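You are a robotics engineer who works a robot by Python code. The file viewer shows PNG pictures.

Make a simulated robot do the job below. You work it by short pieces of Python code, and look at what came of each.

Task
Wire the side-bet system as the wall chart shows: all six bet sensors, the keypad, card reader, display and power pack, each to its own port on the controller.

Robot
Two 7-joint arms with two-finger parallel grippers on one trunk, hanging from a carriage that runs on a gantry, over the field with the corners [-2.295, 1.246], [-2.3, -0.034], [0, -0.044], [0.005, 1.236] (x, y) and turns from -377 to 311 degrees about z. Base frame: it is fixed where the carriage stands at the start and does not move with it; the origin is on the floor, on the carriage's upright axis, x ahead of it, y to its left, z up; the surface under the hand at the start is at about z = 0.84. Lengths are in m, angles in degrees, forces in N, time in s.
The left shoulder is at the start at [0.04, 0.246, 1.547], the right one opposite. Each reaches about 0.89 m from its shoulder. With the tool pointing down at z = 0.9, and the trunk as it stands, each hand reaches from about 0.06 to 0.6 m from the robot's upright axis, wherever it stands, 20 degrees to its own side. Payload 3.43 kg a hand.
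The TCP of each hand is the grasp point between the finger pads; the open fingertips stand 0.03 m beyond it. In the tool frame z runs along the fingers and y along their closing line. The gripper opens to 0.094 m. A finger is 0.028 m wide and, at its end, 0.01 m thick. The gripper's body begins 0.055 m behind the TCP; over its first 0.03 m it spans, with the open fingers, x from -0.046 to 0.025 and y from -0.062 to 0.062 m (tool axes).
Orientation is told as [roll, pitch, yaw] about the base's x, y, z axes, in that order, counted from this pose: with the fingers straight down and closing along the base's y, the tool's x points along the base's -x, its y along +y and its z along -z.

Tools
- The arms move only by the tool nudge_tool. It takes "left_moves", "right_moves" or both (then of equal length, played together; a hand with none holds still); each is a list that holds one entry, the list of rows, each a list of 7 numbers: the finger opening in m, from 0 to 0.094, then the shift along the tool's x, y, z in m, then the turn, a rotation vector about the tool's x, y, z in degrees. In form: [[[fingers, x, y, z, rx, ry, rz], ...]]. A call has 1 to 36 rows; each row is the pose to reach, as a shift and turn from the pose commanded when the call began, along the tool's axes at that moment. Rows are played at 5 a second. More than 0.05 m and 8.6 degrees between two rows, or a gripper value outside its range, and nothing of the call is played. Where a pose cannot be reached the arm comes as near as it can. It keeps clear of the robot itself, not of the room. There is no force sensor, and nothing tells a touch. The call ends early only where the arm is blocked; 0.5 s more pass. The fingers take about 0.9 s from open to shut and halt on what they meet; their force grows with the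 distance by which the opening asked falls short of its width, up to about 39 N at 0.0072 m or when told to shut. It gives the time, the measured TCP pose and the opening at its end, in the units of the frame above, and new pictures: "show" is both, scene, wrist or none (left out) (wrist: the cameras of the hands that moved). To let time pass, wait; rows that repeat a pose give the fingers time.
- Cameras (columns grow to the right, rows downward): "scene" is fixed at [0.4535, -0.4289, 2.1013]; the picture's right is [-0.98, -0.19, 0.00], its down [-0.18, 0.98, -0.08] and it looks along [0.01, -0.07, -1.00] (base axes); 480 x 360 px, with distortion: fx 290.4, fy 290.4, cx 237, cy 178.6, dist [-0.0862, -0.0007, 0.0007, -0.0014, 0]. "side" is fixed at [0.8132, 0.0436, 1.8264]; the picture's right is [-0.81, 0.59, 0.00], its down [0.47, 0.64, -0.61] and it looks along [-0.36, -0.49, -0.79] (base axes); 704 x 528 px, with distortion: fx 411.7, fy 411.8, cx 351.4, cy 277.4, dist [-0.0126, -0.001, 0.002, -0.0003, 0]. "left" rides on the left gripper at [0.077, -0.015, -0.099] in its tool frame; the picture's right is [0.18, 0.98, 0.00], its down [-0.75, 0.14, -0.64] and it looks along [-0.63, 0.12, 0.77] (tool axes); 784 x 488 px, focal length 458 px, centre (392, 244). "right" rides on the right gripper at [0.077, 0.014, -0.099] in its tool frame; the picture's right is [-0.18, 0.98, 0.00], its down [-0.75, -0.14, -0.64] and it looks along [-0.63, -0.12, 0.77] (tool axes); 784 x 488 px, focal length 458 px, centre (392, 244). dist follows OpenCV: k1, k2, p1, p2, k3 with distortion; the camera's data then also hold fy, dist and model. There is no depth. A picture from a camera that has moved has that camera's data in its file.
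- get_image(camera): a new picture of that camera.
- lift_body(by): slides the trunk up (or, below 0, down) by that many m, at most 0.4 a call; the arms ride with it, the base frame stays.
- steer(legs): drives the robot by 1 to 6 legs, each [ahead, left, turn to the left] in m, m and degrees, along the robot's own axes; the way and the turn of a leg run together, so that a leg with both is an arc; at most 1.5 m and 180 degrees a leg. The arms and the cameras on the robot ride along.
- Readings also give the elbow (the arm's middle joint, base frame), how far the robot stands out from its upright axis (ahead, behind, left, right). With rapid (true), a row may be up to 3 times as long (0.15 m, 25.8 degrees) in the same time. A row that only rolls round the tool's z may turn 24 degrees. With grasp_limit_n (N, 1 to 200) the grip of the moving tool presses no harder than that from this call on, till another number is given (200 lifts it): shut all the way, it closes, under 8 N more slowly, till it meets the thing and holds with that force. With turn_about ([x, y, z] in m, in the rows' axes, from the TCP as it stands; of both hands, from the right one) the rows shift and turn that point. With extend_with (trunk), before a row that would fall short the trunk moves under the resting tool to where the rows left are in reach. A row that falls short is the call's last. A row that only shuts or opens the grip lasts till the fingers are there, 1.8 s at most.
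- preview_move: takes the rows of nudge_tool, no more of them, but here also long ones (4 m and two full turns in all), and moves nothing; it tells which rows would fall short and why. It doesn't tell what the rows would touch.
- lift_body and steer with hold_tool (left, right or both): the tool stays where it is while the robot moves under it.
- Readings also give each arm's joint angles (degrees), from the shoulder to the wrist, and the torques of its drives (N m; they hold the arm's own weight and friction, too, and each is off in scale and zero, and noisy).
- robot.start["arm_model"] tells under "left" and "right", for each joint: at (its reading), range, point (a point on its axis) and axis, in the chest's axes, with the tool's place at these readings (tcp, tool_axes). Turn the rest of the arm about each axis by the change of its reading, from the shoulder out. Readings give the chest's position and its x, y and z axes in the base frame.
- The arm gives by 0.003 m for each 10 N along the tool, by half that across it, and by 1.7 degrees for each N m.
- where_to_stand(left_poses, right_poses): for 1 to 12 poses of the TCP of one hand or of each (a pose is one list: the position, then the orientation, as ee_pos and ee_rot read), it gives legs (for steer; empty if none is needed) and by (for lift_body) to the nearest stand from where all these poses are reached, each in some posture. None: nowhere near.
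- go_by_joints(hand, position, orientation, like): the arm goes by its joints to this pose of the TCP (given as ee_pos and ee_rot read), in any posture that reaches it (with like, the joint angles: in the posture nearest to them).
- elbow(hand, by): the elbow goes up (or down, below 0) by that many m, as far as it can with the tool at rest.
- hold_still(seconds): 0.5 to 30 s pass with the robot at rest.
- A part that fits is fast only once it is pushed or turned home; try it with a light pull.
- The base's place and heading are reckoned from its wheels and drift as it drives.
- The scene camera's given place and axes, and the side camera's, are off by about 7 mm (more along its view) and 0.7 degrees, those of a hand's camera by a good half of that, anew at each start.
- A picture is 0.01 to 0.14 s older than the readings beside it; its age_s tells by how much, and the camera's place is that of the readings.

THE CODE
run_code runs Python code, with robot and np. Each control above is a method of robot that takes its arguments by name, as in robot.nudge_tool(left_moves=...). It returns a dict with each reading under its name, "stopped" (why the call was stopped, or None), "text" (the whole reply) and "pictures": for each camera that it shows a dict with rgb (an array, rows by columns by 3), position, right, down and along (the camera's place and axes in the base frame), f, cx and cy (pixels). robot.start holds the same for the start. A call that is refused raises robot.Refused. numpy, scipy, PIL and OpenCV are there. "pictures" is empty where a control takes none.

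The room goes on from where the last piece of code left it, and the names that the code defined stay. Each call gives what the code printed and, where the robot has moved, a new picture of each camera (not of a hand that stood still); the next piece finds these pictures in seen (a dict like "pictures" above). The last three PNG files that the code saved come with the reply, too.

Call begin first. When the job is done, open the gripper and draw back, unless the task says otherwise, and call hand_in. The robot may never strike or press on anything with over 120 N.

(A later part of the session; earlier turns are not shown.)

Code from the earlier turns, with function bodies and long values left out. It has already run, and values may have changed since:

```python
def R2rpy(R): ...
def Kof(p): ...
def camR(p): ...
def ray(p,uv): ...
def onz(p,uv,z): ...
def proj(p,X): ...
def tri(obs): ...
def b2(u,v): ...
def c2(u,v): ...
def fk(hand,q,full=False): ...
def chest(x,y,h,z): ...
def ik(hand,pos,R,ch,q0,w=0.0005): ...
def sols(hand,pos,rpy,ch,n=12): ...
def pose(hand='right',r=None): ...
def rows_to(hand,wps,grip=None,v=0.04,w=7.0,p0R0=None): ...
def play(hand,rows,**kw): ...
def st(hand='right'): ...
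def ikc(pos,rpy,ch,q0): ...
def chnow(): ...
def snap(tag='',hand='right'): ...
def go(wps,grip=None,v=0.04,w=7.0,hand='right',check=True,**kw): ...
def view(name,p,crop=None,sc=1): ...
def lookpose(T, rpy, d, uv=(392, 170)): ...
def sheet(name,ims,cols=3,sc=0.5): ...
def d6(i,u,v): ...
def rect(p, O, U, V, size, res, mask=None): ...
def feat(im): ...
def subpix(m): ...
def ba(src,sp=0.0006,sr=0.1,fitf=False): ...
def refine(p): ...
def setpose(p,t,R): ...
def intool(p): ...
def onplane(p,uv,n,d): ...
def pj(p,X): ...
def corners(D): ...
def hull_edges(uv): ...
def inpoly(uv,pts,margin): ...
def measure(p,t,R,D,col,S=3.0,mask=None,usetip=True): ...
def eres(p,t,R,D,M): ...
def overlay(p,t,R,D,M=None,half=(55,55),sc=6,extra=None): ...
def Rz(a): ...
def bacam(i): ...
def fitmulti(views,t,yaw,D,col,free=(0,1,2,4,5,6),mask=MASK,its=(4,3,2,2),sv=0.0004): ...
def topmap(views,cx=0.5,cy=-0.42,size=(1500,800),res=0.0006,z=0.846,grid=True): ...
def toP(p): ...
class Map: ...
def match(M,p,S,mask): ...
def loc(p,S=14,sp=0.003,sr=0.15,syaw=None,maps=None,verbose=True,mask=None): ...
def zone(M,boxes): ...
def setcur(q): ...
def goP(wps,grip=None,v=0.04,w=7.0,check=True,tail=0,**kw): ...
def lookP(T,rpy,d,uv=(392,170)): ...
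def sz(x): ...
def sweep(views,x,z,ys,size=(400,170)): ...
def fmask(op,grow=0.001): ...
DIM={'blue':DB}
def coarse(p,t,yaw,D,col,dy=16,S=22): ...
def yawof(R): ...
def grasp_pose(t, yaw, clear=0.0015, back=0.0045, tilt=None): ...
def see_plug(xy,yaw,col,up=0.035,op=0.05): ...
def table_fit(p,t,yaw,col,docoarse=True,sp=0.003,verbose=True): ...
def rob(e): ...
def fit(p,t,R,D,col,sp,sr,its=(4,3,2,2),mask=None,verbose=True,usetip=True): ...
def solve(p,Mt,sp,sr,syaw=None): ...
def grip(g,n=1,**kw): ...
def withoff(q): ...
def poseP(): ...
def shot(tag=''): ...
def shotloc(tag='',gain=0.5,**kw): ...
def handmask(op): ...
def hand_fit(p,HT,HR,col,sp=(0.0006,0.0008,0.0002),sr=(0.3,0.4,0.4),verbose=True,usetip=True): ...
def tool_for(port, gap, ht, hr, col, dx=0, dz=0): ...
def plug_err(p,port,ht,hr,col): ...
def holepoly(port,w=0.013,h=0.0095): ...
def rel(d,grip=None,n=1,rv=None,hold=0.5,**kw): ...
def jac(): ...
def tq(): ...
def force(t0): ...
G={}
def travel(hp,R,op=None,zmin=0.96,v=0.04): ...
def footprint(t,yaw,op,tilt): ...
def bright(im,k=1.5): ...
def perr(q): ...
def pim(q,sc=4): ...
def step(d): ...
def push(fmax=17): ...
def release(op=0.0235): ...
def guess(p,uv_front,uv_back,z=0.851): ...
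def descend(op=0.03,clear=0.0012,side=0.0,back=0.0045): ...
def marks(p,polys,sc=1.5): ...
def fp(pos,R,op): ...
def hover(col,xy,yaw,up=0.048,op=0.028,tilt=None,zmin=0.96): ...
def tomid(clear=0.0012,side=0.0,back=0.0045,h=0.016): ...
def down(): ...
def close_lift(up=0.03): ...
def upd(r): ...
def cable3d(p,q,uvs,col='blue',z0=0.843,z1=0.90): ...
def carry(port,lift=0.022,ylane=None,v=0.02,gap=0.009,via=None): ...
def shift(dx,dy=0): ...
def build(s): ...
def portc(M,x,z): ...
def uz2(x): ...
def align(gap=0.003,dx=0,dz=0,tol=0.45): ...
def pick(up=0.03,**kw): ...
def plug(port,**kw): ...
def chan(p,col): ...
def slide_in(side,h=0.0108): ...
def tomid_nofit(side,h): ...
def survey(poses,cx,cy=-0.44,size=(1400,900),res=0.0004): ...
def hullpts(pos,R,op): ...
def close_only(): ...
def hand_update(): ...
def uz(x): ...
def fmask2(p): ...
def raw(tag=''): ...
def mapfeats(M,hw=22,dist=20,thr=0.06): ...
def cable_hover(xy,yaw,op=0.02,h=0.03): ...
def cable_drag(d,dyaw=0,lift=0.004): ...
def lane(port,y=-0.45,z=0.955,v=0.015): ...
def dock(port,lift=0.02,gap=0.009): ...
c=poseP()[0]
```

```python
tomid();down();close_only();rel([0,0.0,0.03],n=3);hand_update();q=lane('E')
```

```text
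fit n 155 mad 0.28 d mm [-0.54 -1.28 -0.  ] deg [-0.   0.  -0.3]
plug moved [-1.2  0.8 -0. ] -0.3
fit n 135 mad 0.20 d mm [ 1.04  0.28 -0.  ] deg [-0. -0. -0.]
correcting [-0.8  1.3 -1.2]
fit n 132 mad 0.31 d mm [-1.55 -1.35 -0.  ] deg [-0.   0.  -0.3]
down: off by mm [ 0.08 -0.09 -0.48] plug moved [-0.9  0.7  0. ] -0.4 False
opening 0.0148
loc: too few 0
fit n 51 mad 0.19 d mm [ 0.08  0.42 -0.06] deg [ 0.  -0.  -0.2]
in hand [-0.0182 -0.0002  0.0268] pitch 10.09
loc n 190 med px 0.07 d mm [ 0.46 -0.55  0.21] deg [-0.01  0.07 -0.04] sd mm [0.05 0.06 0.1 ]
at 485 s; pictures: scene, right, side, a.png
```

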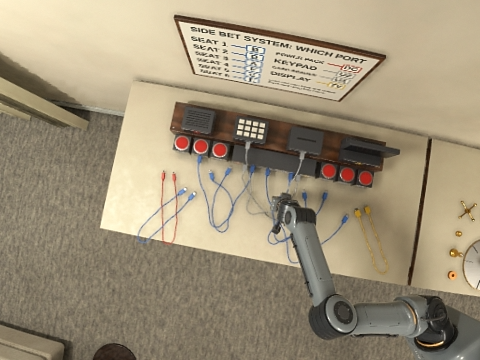

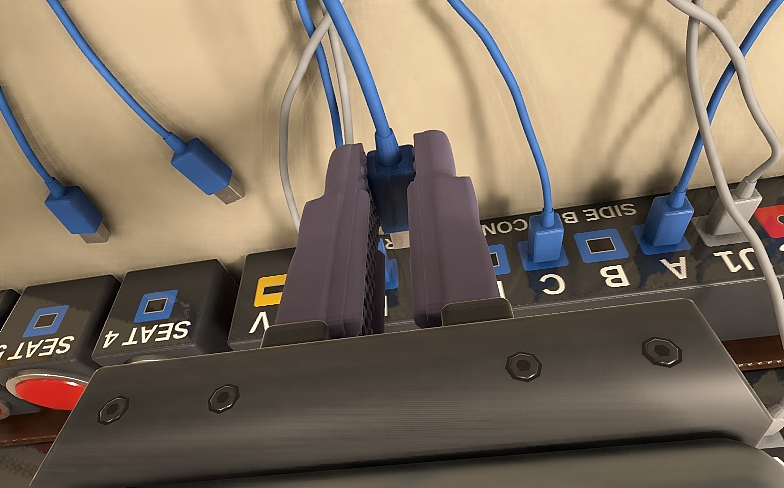

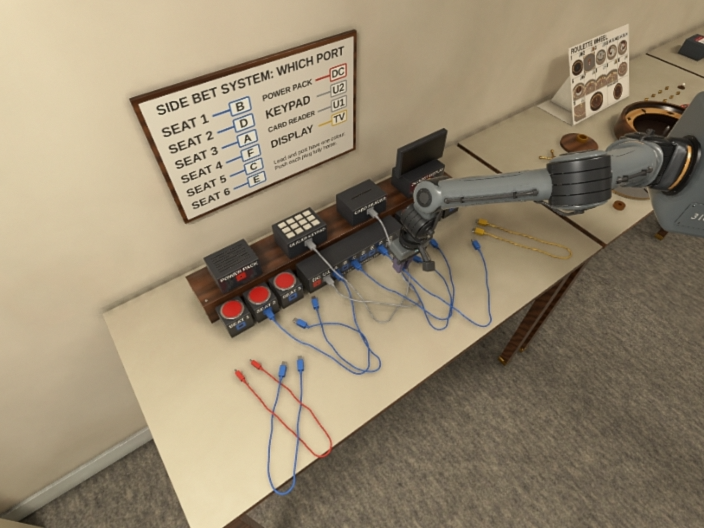

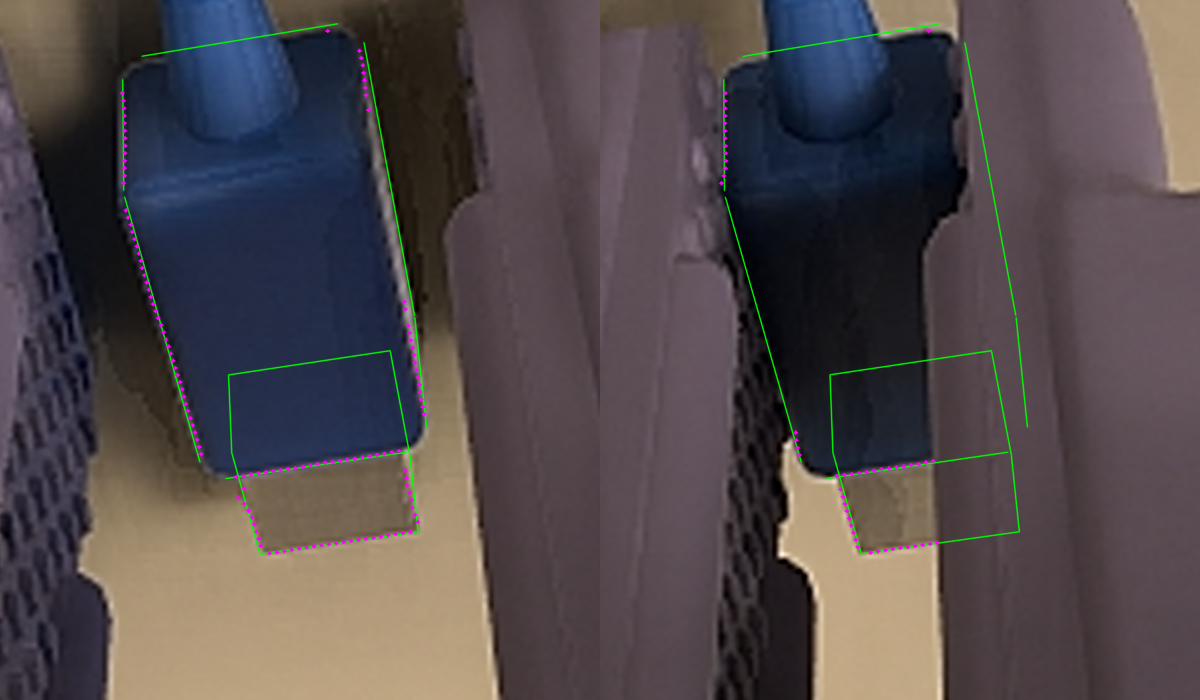

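```python
ok=dock('E')
```

```text
over [ 0.8 17.4 21.2] True
loc n 106 med px 0.08 d mm [-0.61  0.52 -0.03] deg [ 0.08 -0.07  0.02] sd mm [0.03 0.02 0.03]
align [-0.42  9.27 -1.37] [ 0.02  0.41 -0.11] True
align [-0.07  2.71  1.22] [ 0.08 -0.1   0.42] True
align [ 0.64  2.99 -0.61] [-0.39 -0.19 -0.08] True
align [-0.41  2.82 -0.68] [-0.4  -0.18 -0.09] True
fit n 22 mad 0.09 d mm [ 0.22 -0.19  0.02] deg [ 0.   0.  -0.2]
cmd [-0.1 -0.2 -0.2] seen [0.59 0.35 0.28] [-0.38 -0.21 -0.05] F [-0.2 -0.8 -0.8] 
cmd [-0.1 -3.2 -0.2] seen [ 0.67 -1.34  0.26] [-0.25 -0.14 -0.1 ] F [ 0.8 -3.4 -1.7] 
cmd [-0.1 -6.2 -0.2] seen [ 0.65 -3.79  0.3 ] [-0.25 -0.19 -0.05] F [ 0.4 -3.2 -1.6] 
cmd [-0.1 -9.2 -0.2] seen [ 0.67 -4.79  0.28] [-0.15 -0.24  0.06] F [ 0.3 -6.3 -4.5] 
cmd [ -0.1 -12.2  -0.2] seen [ 0.72 -5.81  0.3 ] [ 0.18 -0.1  -0.08] F [ 2.5 -9.1 -4.2] 
cmd [ -0.1 -15.2  -0.2] seen [ 0.69 -9.92  0.37] [ 0.16 -0.19  0.  ] F [ 1.3 -7.8 -3.5] 
cmd [ -0.1 -18.2  -0.2] seen [  0.72 -10.28   0.33] [ 0.58 -0.02 -0.02] F [  3.3 -13.7  -5.6] 
cmd [ -0.1 -21.2  -0.2] seen [  0.73 -10.32   0.3 ] [ 0.71 -0.03  0.  ] F [  4.  -17.7  -9.1] 
home: True
at 502 s; pictures: scene, right, side, b.png
```

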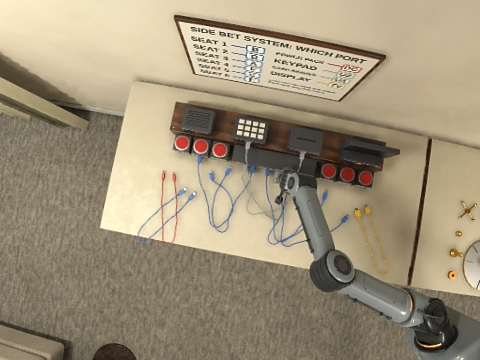

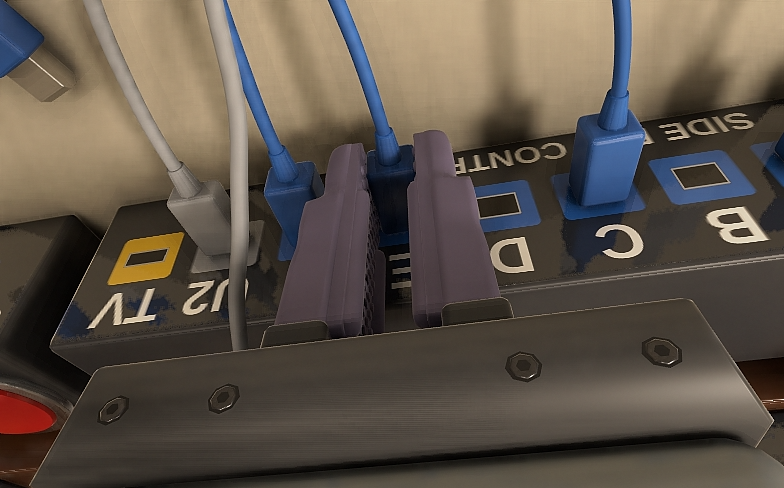

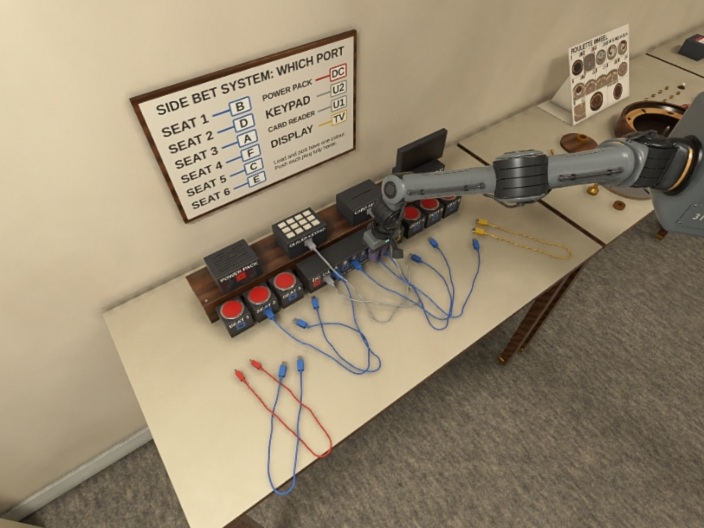

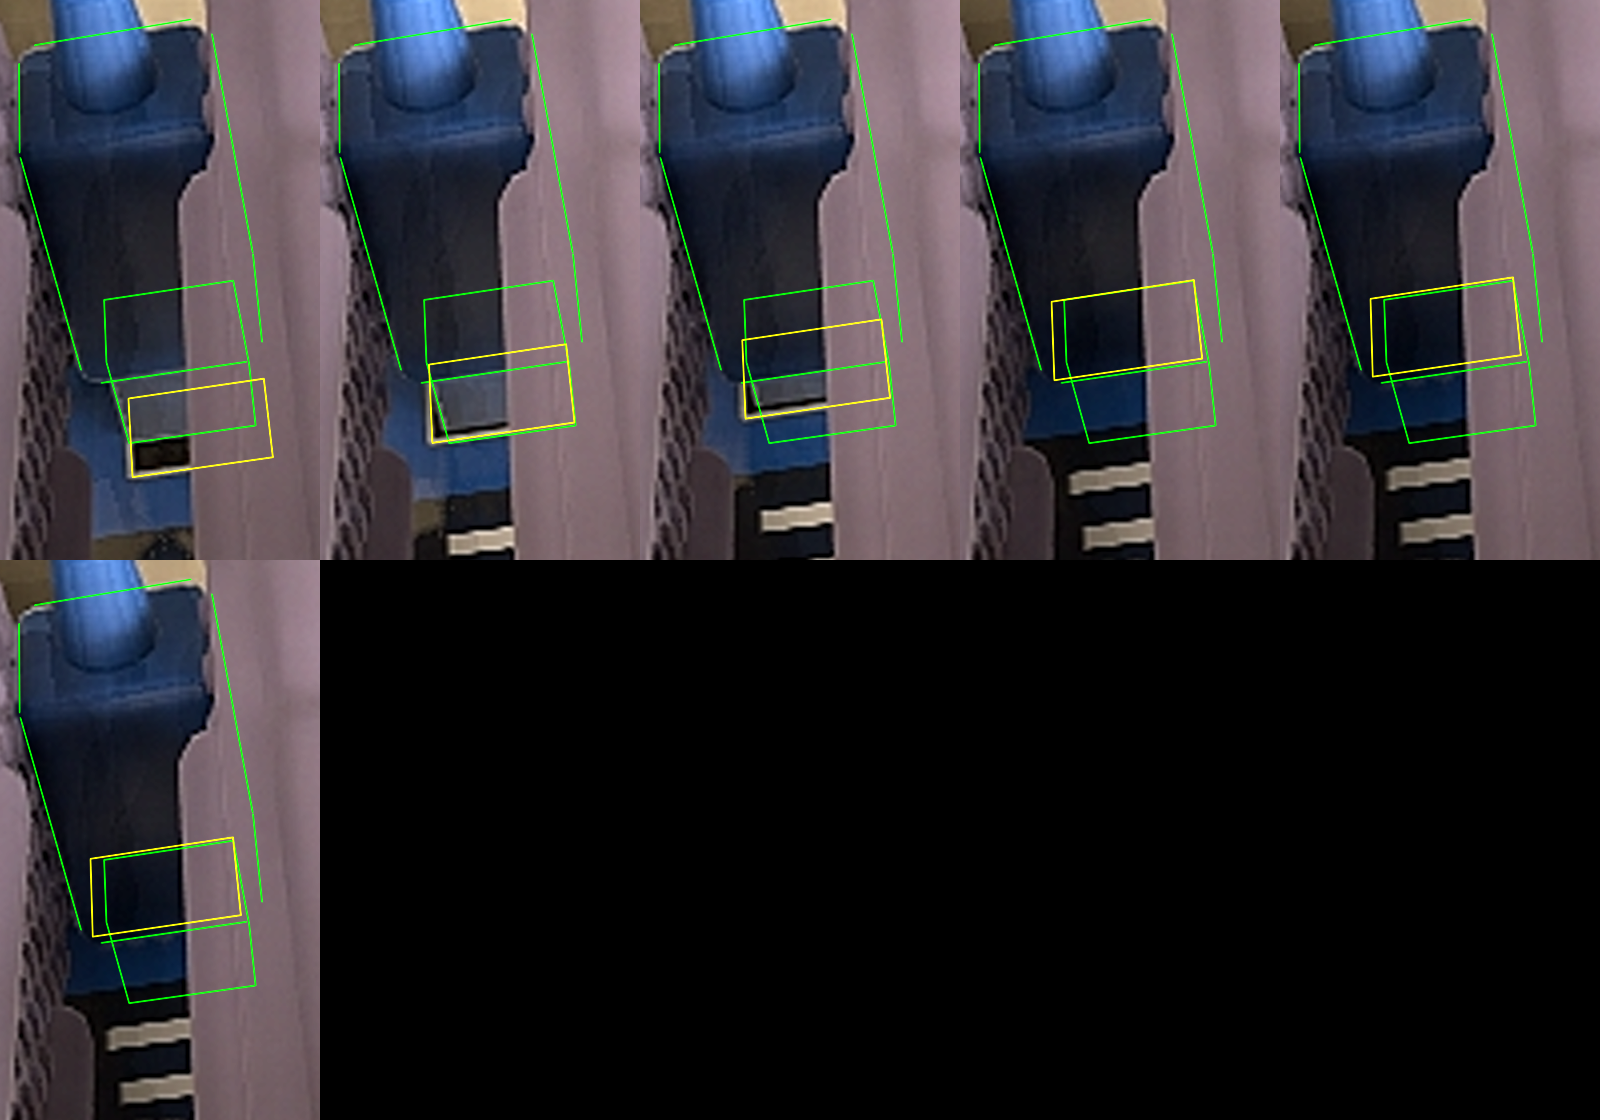

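```python
print(release())
c=poseP()[0];goP([([c[0],c[1]+0.02,1.01],None),([c[0],-0.47,1.02],None),([0.18,-0.47,1.04],[0,-20,-90])]);grip(0.094)
shift(-0.11);p=shotloc('post-steer',S=40,sp=0.006,syaw=0.5,gain=1.0)
V3=survey([([0.16,-0.46,1.05],[0,8,-90]),([0.14,-0.33,1.10],[0,14,-90]),([0.02,-0.42,1.08],[0,10,-95])],0.10,-0.40,size=(1400,1000),res=0.00045)
```

```text
cmd [-0.1 -8.  -0.2] seen [  0.63 -10.12   0.44] [-0.52 -0.42  0.07] F [-2.8  3.1  1.1] 
cmd [ -0.1 -10.   -0.2] seen [  0.62 -10.11   0.42] [-0.45 -0.28 -0.04] F [-1.2  1.7  0.4] 
loc n 165 med px 0.07 d mm [ 0.07  0.14 -0.43] deg [-0.01 -0.06 -0.04] sd mm [0.02 0.03 0.02]
True
right t 512.4 pos [0.0721, -0.4654, 1.0379] rot [-0.2, -19.9, -90.4] open 0.0944 q [114.6, 16.4, 95.9, 118.2, 47.0, 11.7, -101.1] base [-0.4591, -0.03, 39.6] chest [-0.4593, -0.0292, 1.2575]
loc n 367 med px 0.05 d mm [ 2.75 -0.42 -0.36] deg [-0.13  0.19 -0.11] sd mm [0.05 0.05 0.06]
at 519 s; pictures: scene, right, left, side, c.png, a.png
```

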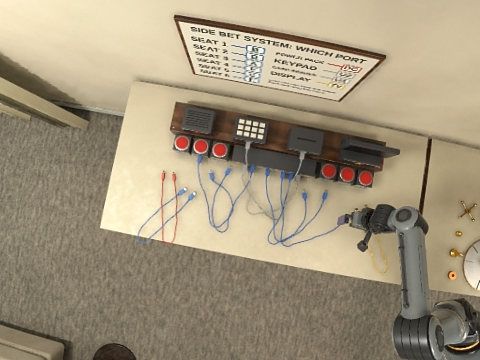

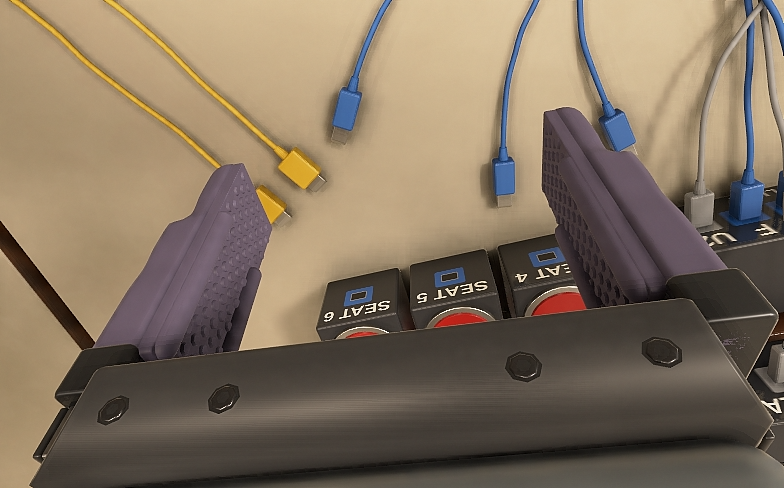

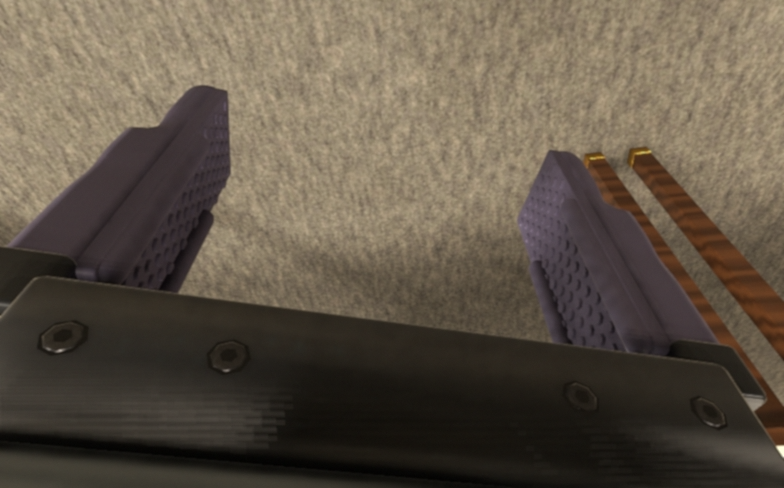

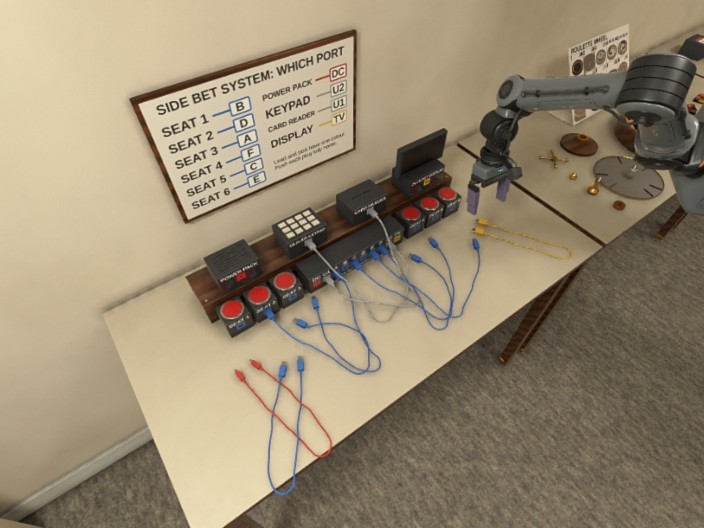

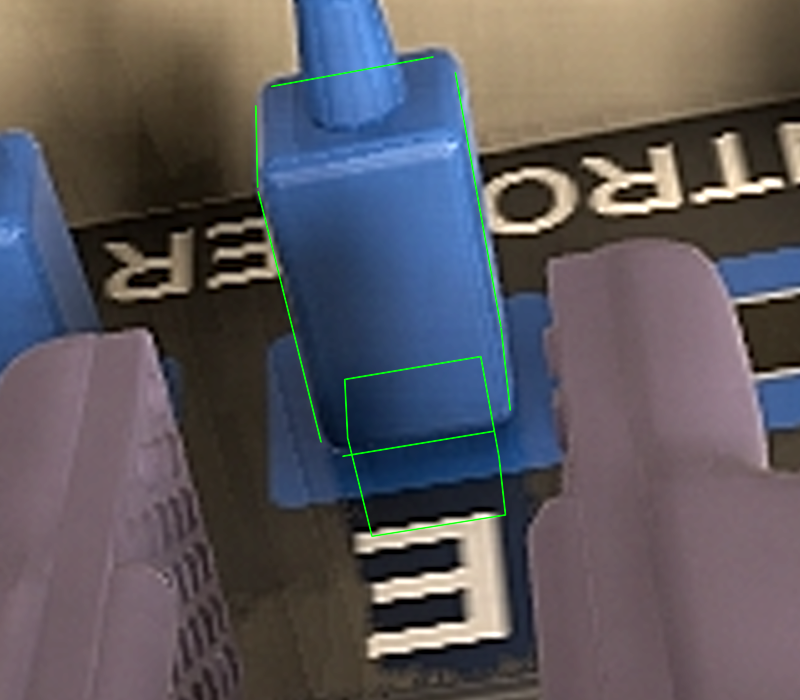

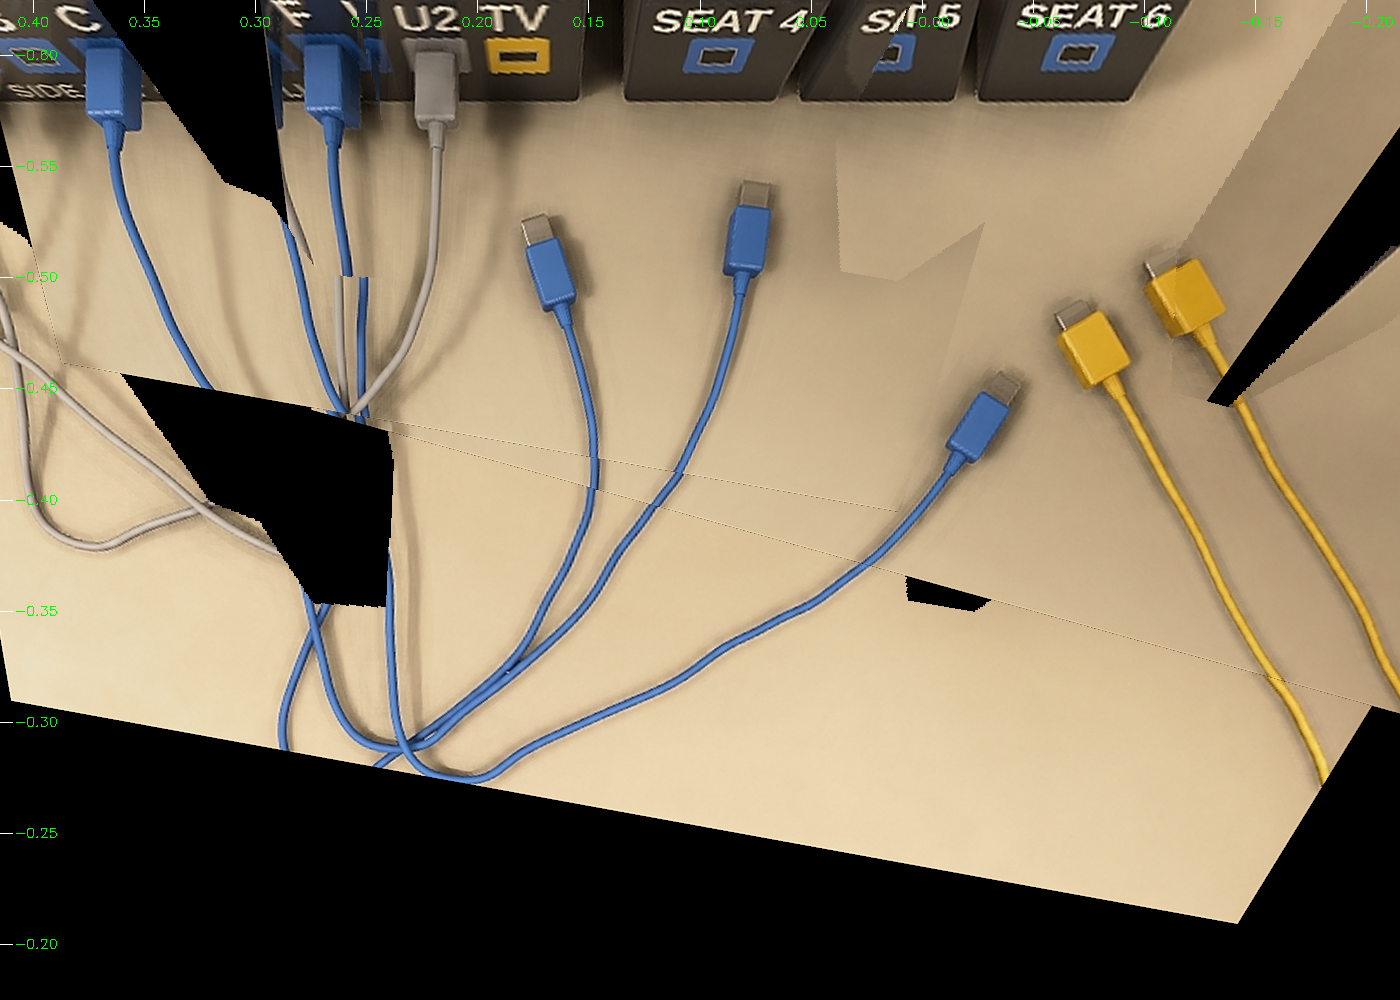

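```python
hover('blue',(0.076,-0.5305),-97,op=0.028,zmin=1.0,up=0.04)
tomid();down();close_only();rel([0,0.003,0.03],n=3);hand_update()
G['port']='S5';pos,R=tool_for('S5',0.02,G['ht'],G['hr'],'blue');goP([(pos+[0,0,0.012],R)],v=0.012)
ok=dock('S5',lift=0.008)
```

```text
loc n 60 med px 0.09 d mm [-0.27  0.47  0.55] deg [ 0.12 -0.07  0.05] sd mm [0.05 0.05 0.08]
fit n 151 mad 0.10 d mm [ 0.38 -0.3   0.  ] deg [-0.   0.  -0.8]
plug [ 0.0781 -0.5281  0.849 ] -97.8
fit n 153 mad 0.18 d mm [-0.38 -0.46 -0.  ] deg [-0. -0. -0.]
plug moved [-0.4  0.4 -0. ] -0.0
fit n 156 mad 0.18 d mm [-0.18  0.16 -0.  ] deg [-0.  -0.  -0.1]
correcting [ 1.2 -0.7  0. ]
fit n 145 mad 0.20 d mm [ 0.17 -0.28 -0.  ] deg [-0. -0. -0.]
down: off by mm [0.99 0.68 0.35] plug moved [-0.1  0.  -0. ] -0.1 True
opening 0.0148
loc n 29 med px 0.11 d mm [ 0.32 -0.85  0.54] deg [ 0.05 -0.1   0.1 ] sd mm [0.15 0.1  0.12]
fit n 46 mad 0.19 d mm [0.25 0.13 0.  ] deg [ 0.  -0.1 -0.1]
in hand [-0.0192 -0.0005  0.0276] pitch 9.76
over [ 0.1 18.9  9.1] True
loc n 82 med px 0.05 d mm [0.75 0.88 0.75] deg [-0.07  0.06  0.02] sd mm [0.04 0.02 0.05]
align [ 0.87  7.79 -1.27] [0.35 0.04 0.33] True
align [ 0.62  3.39 -0.14] [0.33 0.03 0.35] True
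align [0.81 2.43 0.8 ] [0.32 0.04 0.35] True
align [-1.24  2.12 -0.31] [0.32 0.04 0.34] True
fit n 30 mad 0.25 d mm [ 0.22 -0.05  0.03] deg [ 0.  -0.1 -0.4]
cmd [-0.4 -0.9 -0.1] seen [-0.34 -0.21 -0.06] [ 0.45 -0.01  0.4 ] F [-0.8 -0.6  1.8] 
cmd [-0.4 -3.9 -0.1] seen [-0.01 -2.54 -0.13] [ 0.51 -0.02  0.39] F [-0.5 -3.4 -0.4] 
cmd [-0.4 -6.9 -0.1] seen [ 0.   -4.98 -0.12] [0.47 0.   0.37] F [-0.4 -3.6 -0.6] 
cmd [-0.4 -9.9 -0.1] seen [ 0.08 -5.99 -0.1 ] [0.8  0.01 0.34] F [ 0.2 -6.5  0.3] 
cmd [ -0.4 -12.9  -0.1] seen [ 0.13 -6.65 -0.11] [0.93 0.04 0.31] F [ 1.  -8.3 -0.7] 
cmd [ -0.4 -15.9  -0.1] seen [  0.4  -11.09  -0.16] [0.89 0.05 0.31] F [ 1.3 -7.9 -0.6] 
cmd [ -0.4 -18.9  -0.1] seen [  0.4  -11.29  -0.2 ] [1.13 0.   0.29] F [  1.  -11.3  -1.7] 
home: True
at 546 s; pictures: scene, right, side, a.png, b.png
```

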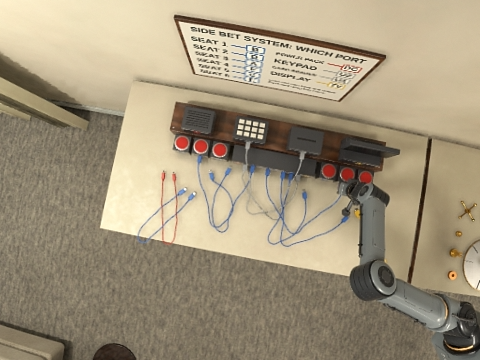

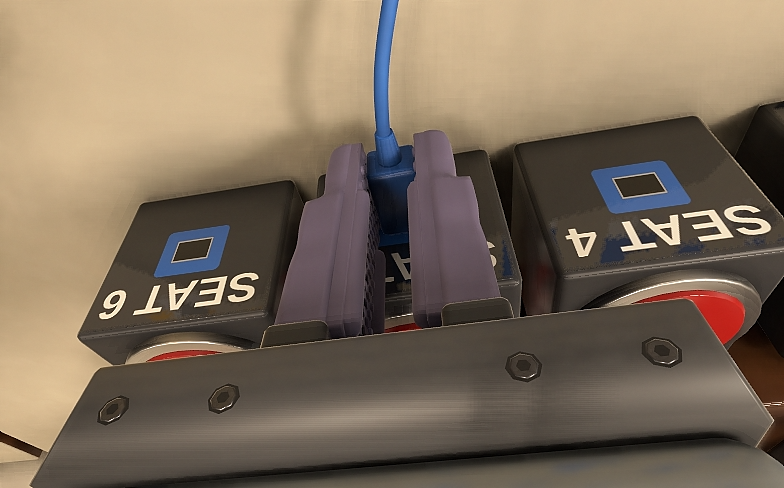

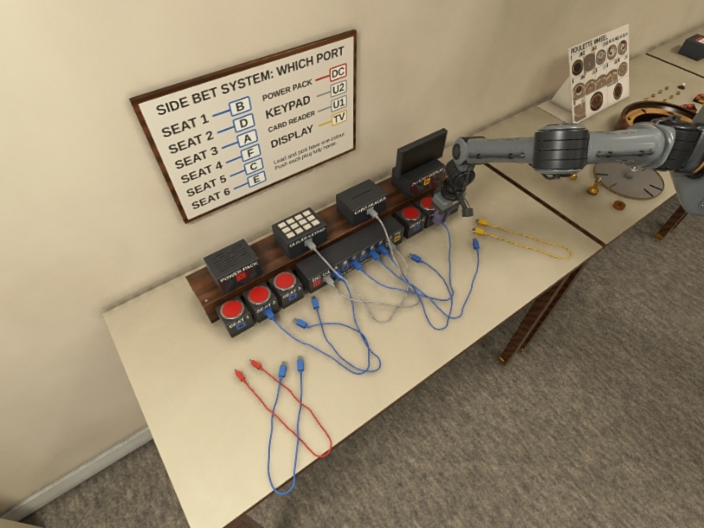

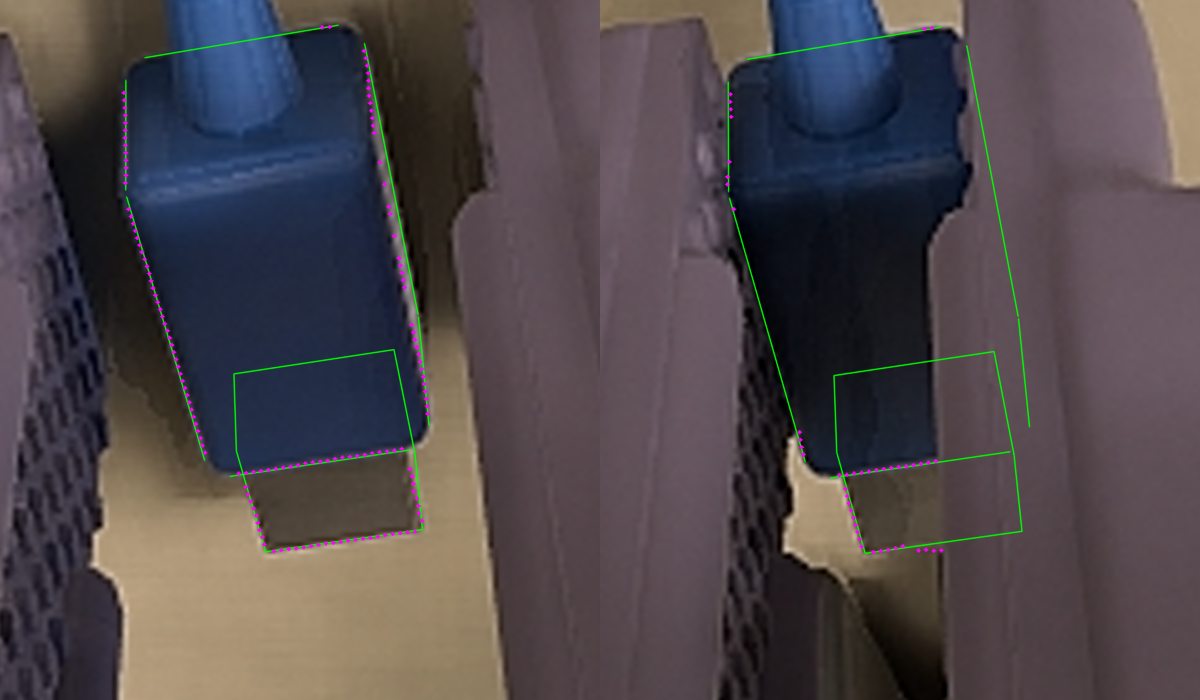

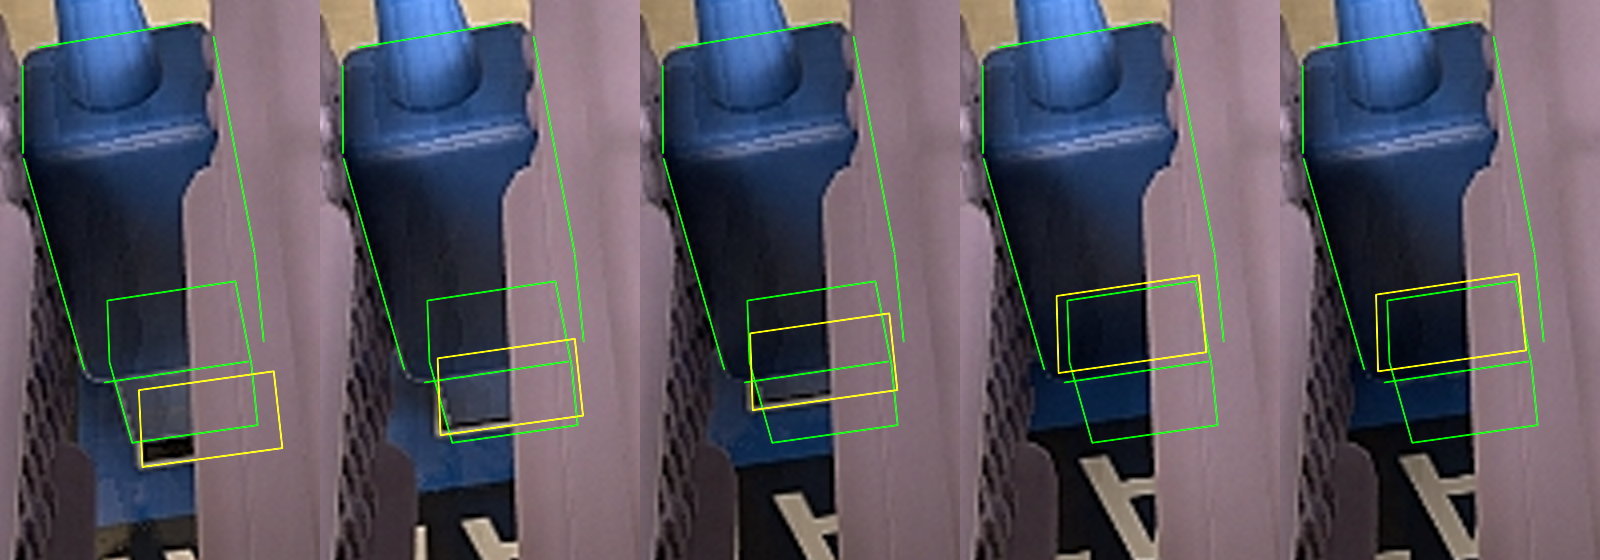

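```python
step([0,-2.5,0]);print(release())
hover('blue',(0.171,-0.516),-75,op=0.026,zmin=0.97,up=0.045)
```

```text
cmd [ -0.4 -21.4  -0.1] seen [  0.4  -11.34  -0.23] [ 1.36 -0.05  0.31] F [  0.7 -14.4  -3. ] 
cmd [-0.4 -9.  -0.1] seen [  0.38 -11.31  -0.06] [ 0.14 -0.13  0.49] F [-3.1  3.6  5. ] 
cmd [ -0.4 -11.   -0.1] seen [  0.37 -11.29  -0.09] [ 0.26 -0.02  0.4 ] F [-1.4  2.1  4.3] 
loc n 111 med px 0.04 d mm [-0.74  0.55 -0.39] deg [-0.08  0.08  0.  ] sd mm [0.04 0.05 0.03]
True
loc n 113 med px 0.08 d mm [-0.41 -0.32  0.29] deg [ 0.4  -0.05  0.19] sd mm [0.03 0.03 0.08]
fit n 143 mad 0.22 d mm [ 0.01 -0.42 -0.  ] deg [-0.   0.  -1.2]
plug [ 0.1712 -0.5131  0.849 ] -72.2
at 555 s; pictures: scene, right, side, c.png, a.png
```

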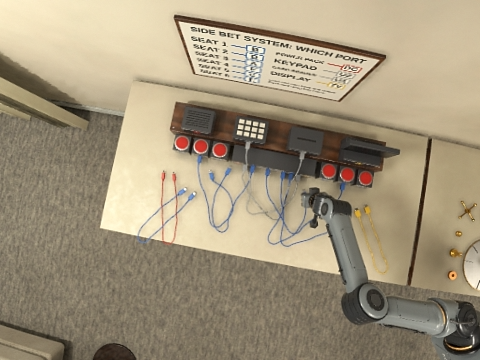

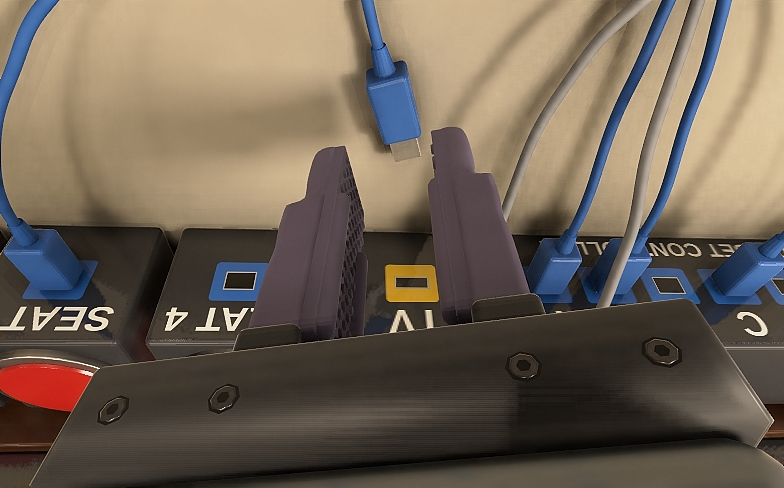

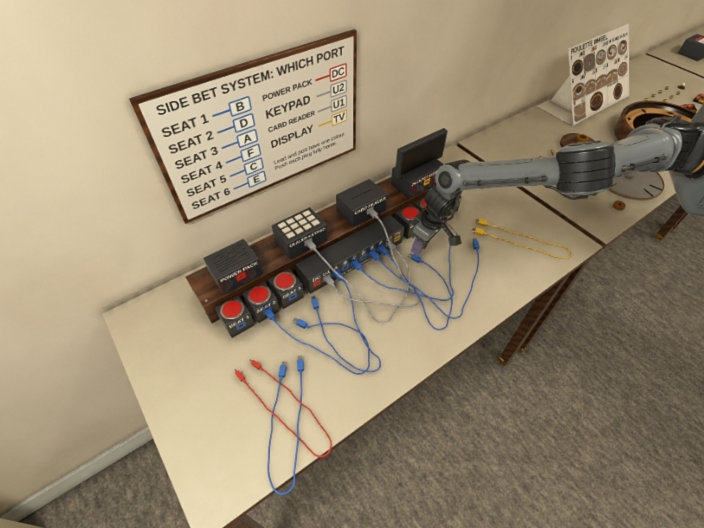

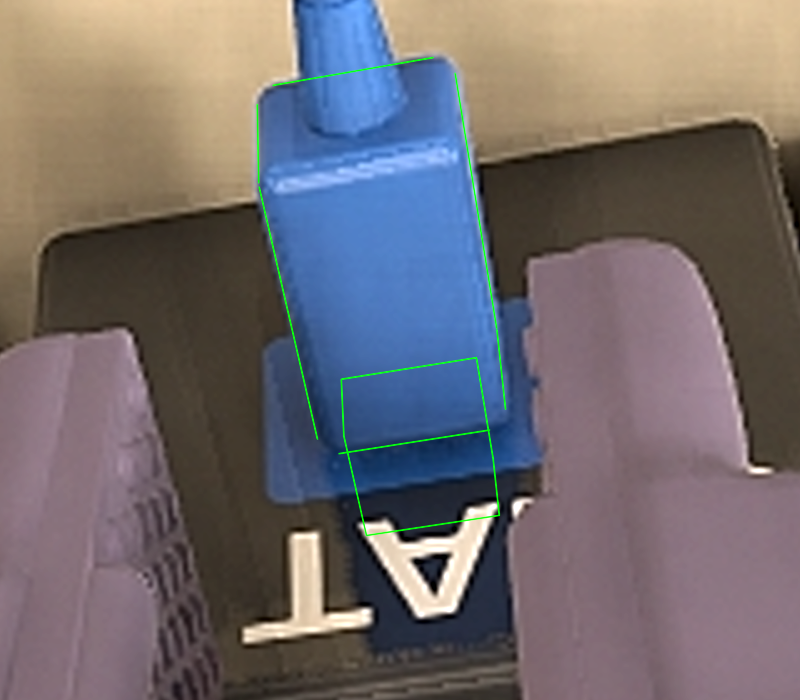

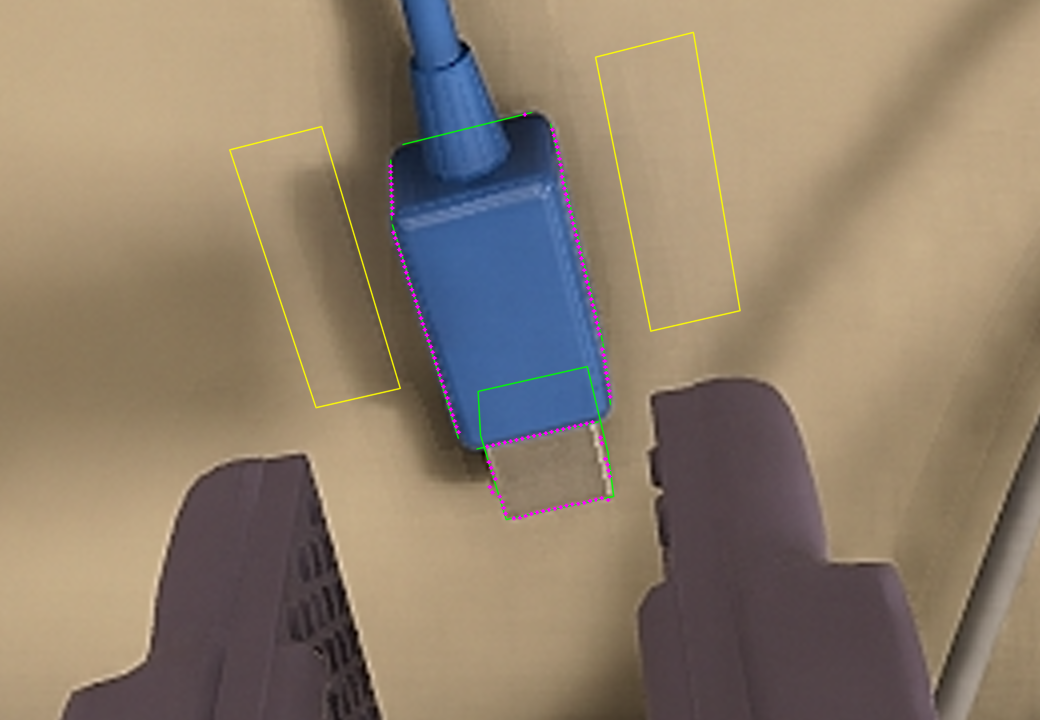

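```python
def push(fmax=18):
    l=DIM[G['col']][4]*1e3;e=G['e'];prev=e[1];ok=False
    for k in range(15):
        d=np.array([0,-3.,0])
        if e[1]>0.8: d[0]=-(e[0]-G['aim'][0]*1e3)*0.7;d[2]=-(e[2]-G['aim'][1]*1e3)*0.7
        q,e,F=step(d);lag=e[1]-G['cmd'][1]
        if k%3==1: G['ims'].append(pim(q))
        if e[1]<-(l-1.5) and prev-e[1]<0.15 and (lag>8 or F[1]<-14): ok=True;break
        if e[1]>-1.5 and lag>5.5: print('STUCK AT THE MOUTH');break
        if F[1]<-fmax or lag>13: print('FORCE LIMIT');break
        prev=e[1]
    G['ims'].append(pim(q));sheet('b.png',G['ims'],5,1);return ok
tomid();down();close_only();rel([0,0.003,0.03],n=3);hand_update()
G['port']='S4';pos,R=tool_for('S4',0.025,G['ht'],G['hr'],'blue');goP([(pos+[0,0,0.012],R)],v=0.012)
ok=dock('S4',lift=0.008)
```

```text
fit n 145 mad 0.16 d mm [-0.12  0.32 -0.  ] deg [-0.   0.   0.1]
plug moved [ 0.3  0.2 -0. ] 0.1
fit n 152 mad 0.18 d mm [-0.07 -0.01 -0.  ] deg [-0.  -0.   0.1]
down: off by mm [ 0.08 -0.88 -0.44] plug moved [-0.   0.1 -0. ] 0.1 True
opening 0.0149
loc n 46 med px 0.09 d mm [0.24 0.47 0.57] deg [ 0.12 -0.01 -0.11] sd mm [0.07 0.05 0.14]
fit n 52 mad 0.19 d mm [ 0.35  0.36 -0.01] deg [ 0.  -0.1 -0.1]
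in hand [-0.0176 -0.0002  0.0267] pitch 10.21
over [ 0.9 17.1  6.1] True
loc n 104 med px 0.08 d mm [ 0.76 -0.13 -0.46] deg [-0.05 -0.01 -0.01] sd mm [0.03 0.02 0.04]
align [ 0.23  8.34 -0.12] [-0.12  0.17  0.18] True
align [-0.38  3.94 -0.33] [-0.11  0.18  0.19] True
fit n 34 mad 0.13 d mm [ 0.22 -0.2   0.02] deg [ 0.  -0.1 -0.4]
cmd [-0.1  0.9 -0.1] seen [0.13 1.06 0.27] [-0.09  0.18  0.18] F [-0. -0.  0.] 
cmd [-0.2 -2.1 -0.3] seen [ 0.15 -1.25  0.19] [ 0.11 -0.    0.38] F [-1.4 -1.9 -0.9] 
cmd [-0.2 -5.1 -0.3] seen [ 0.16 -4.32  0.17] [ 0.01 -0.03  0.42] F [-1.3 -3.3 -3.4] 
cmd [-0.2 -8.1 -0.3] seen [ 0.18 -5.6   0.15] [0.24 0.02 0.39] F [-0.5 -6.2 -4.8] 
cmd [ -0.2 -11.1  -0.3] seen [ 0.19 -6.66  0.16] [ 0.62 -0.06  0.47] F [-1. -9. -4.] 
cmd [ -0.2 -14.1  -0.3] seen [  0.24 -10.71   0.11] [ 0.4  -0.03  0.41] F [-0.6 -7.5 -5.1] 
cmd [ -0.2 -17.1  -0.3] seen [  0.25 -11.05   0.06] [0.75 0.02 0.22] F [  1.9 -12.2  -6.9] 
cmd [ -0.2 -20.1  -0.3] seen [  0.27 -11.09   0.02] [1.02 0.14 0.14] F [  3.6 -17.   -9.1] 
home: True
at 578 s; pictures: scene, right, side, a.png, b.png
```

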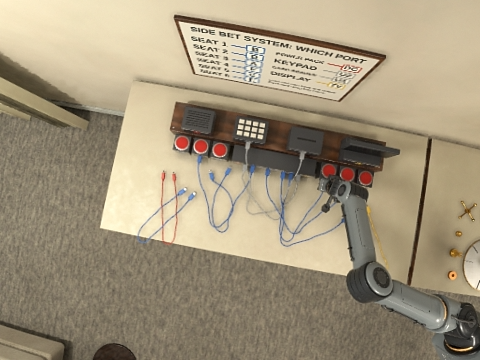

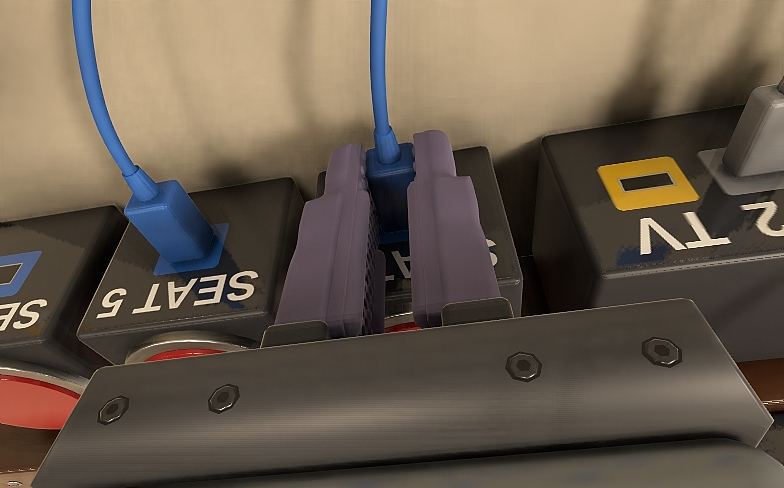

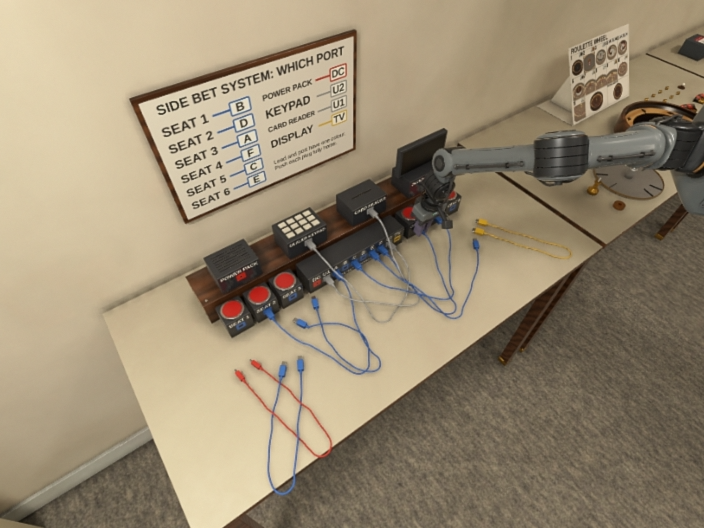

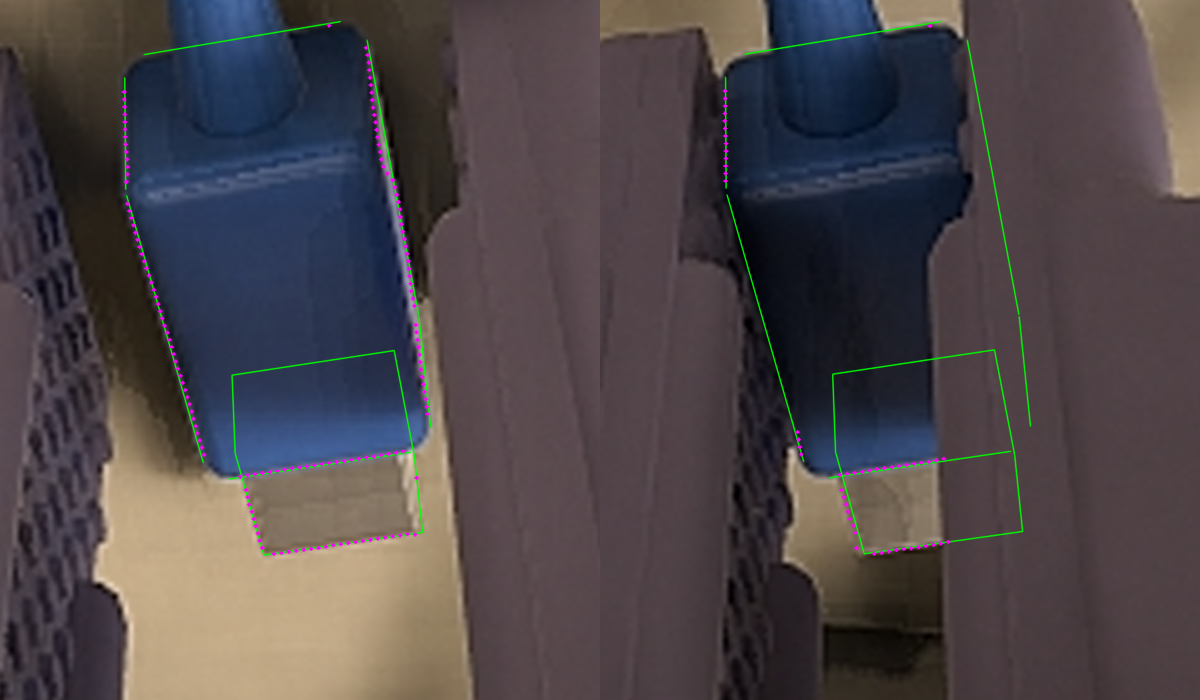

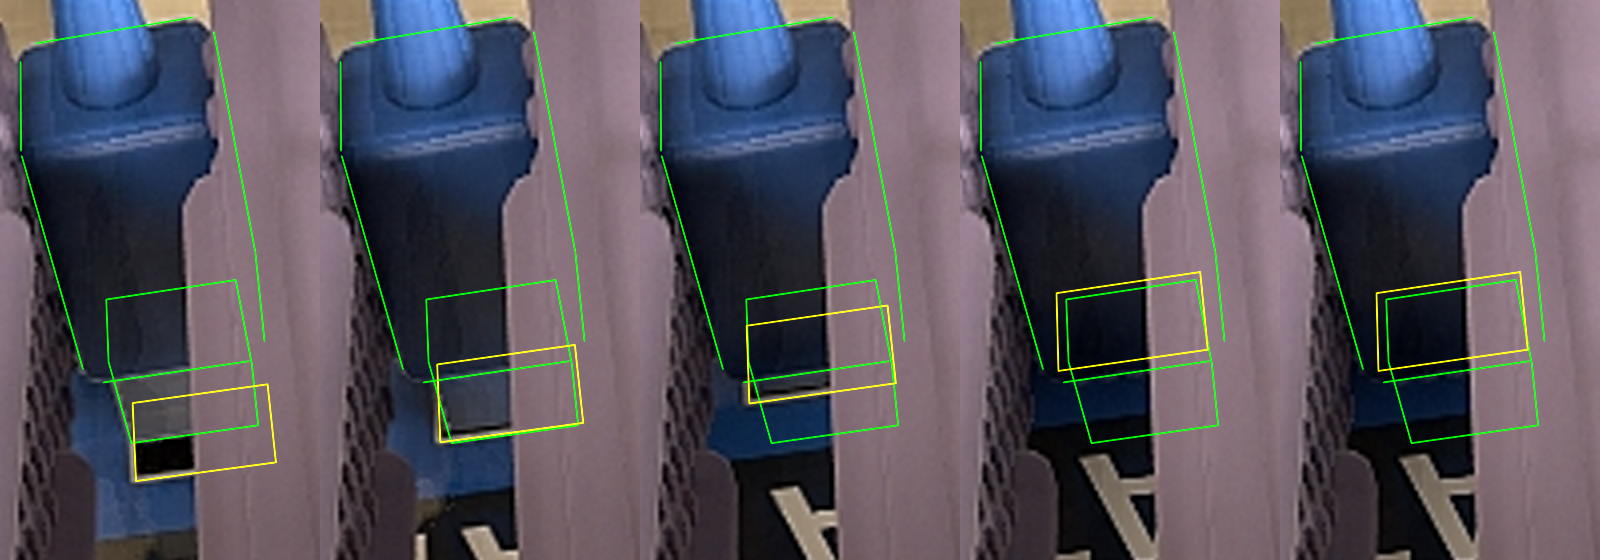

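```python
print(release())
hover('yellow',(-0.0695,-0.4795),-60,op=0.032,zmin=0.97,up=0.04);st()
```

```text
cmd [-0.2 -8.8 -0.3] seen [  0.26 -11.04   0.17] [-0.1  -0.15  0.3 ] F [-2.   0.9 -1.7] 
cmd [ -0.2 -10.8  -0.3] seen [  0.26 -11.04   0.13] [0.05 0.03 0.16] F [ 0.6 -2.7 -3.9] 
loc n 149 med px 0.06 d mm [ 0.09 -0.08  0.01] deg [-0.06  0.06  0.02] sd mm [0.02 0.04 0.03]
True
loc: too few 0
fit n 154 mad 0.18 d mm [0.04 0.1  0.  ] deg [0.  0.  0.1]
plug [-0.0709 -0.479   0.8477] -59.9
right t 586.3 pos [-0.0827, -0.4602, 0.9138] rot [0.6, -5.9, -60.5] open 0.0317 q [108.7, 42.6, 104.6, 129.7, 58.4, -11.7, -158.6] base [-0.4579, -0.0291, 39.5] chest [-0.4598, -0.0287, 1.2571]
at 586 s; pictures: scene, right, side, c.png, a.png
```

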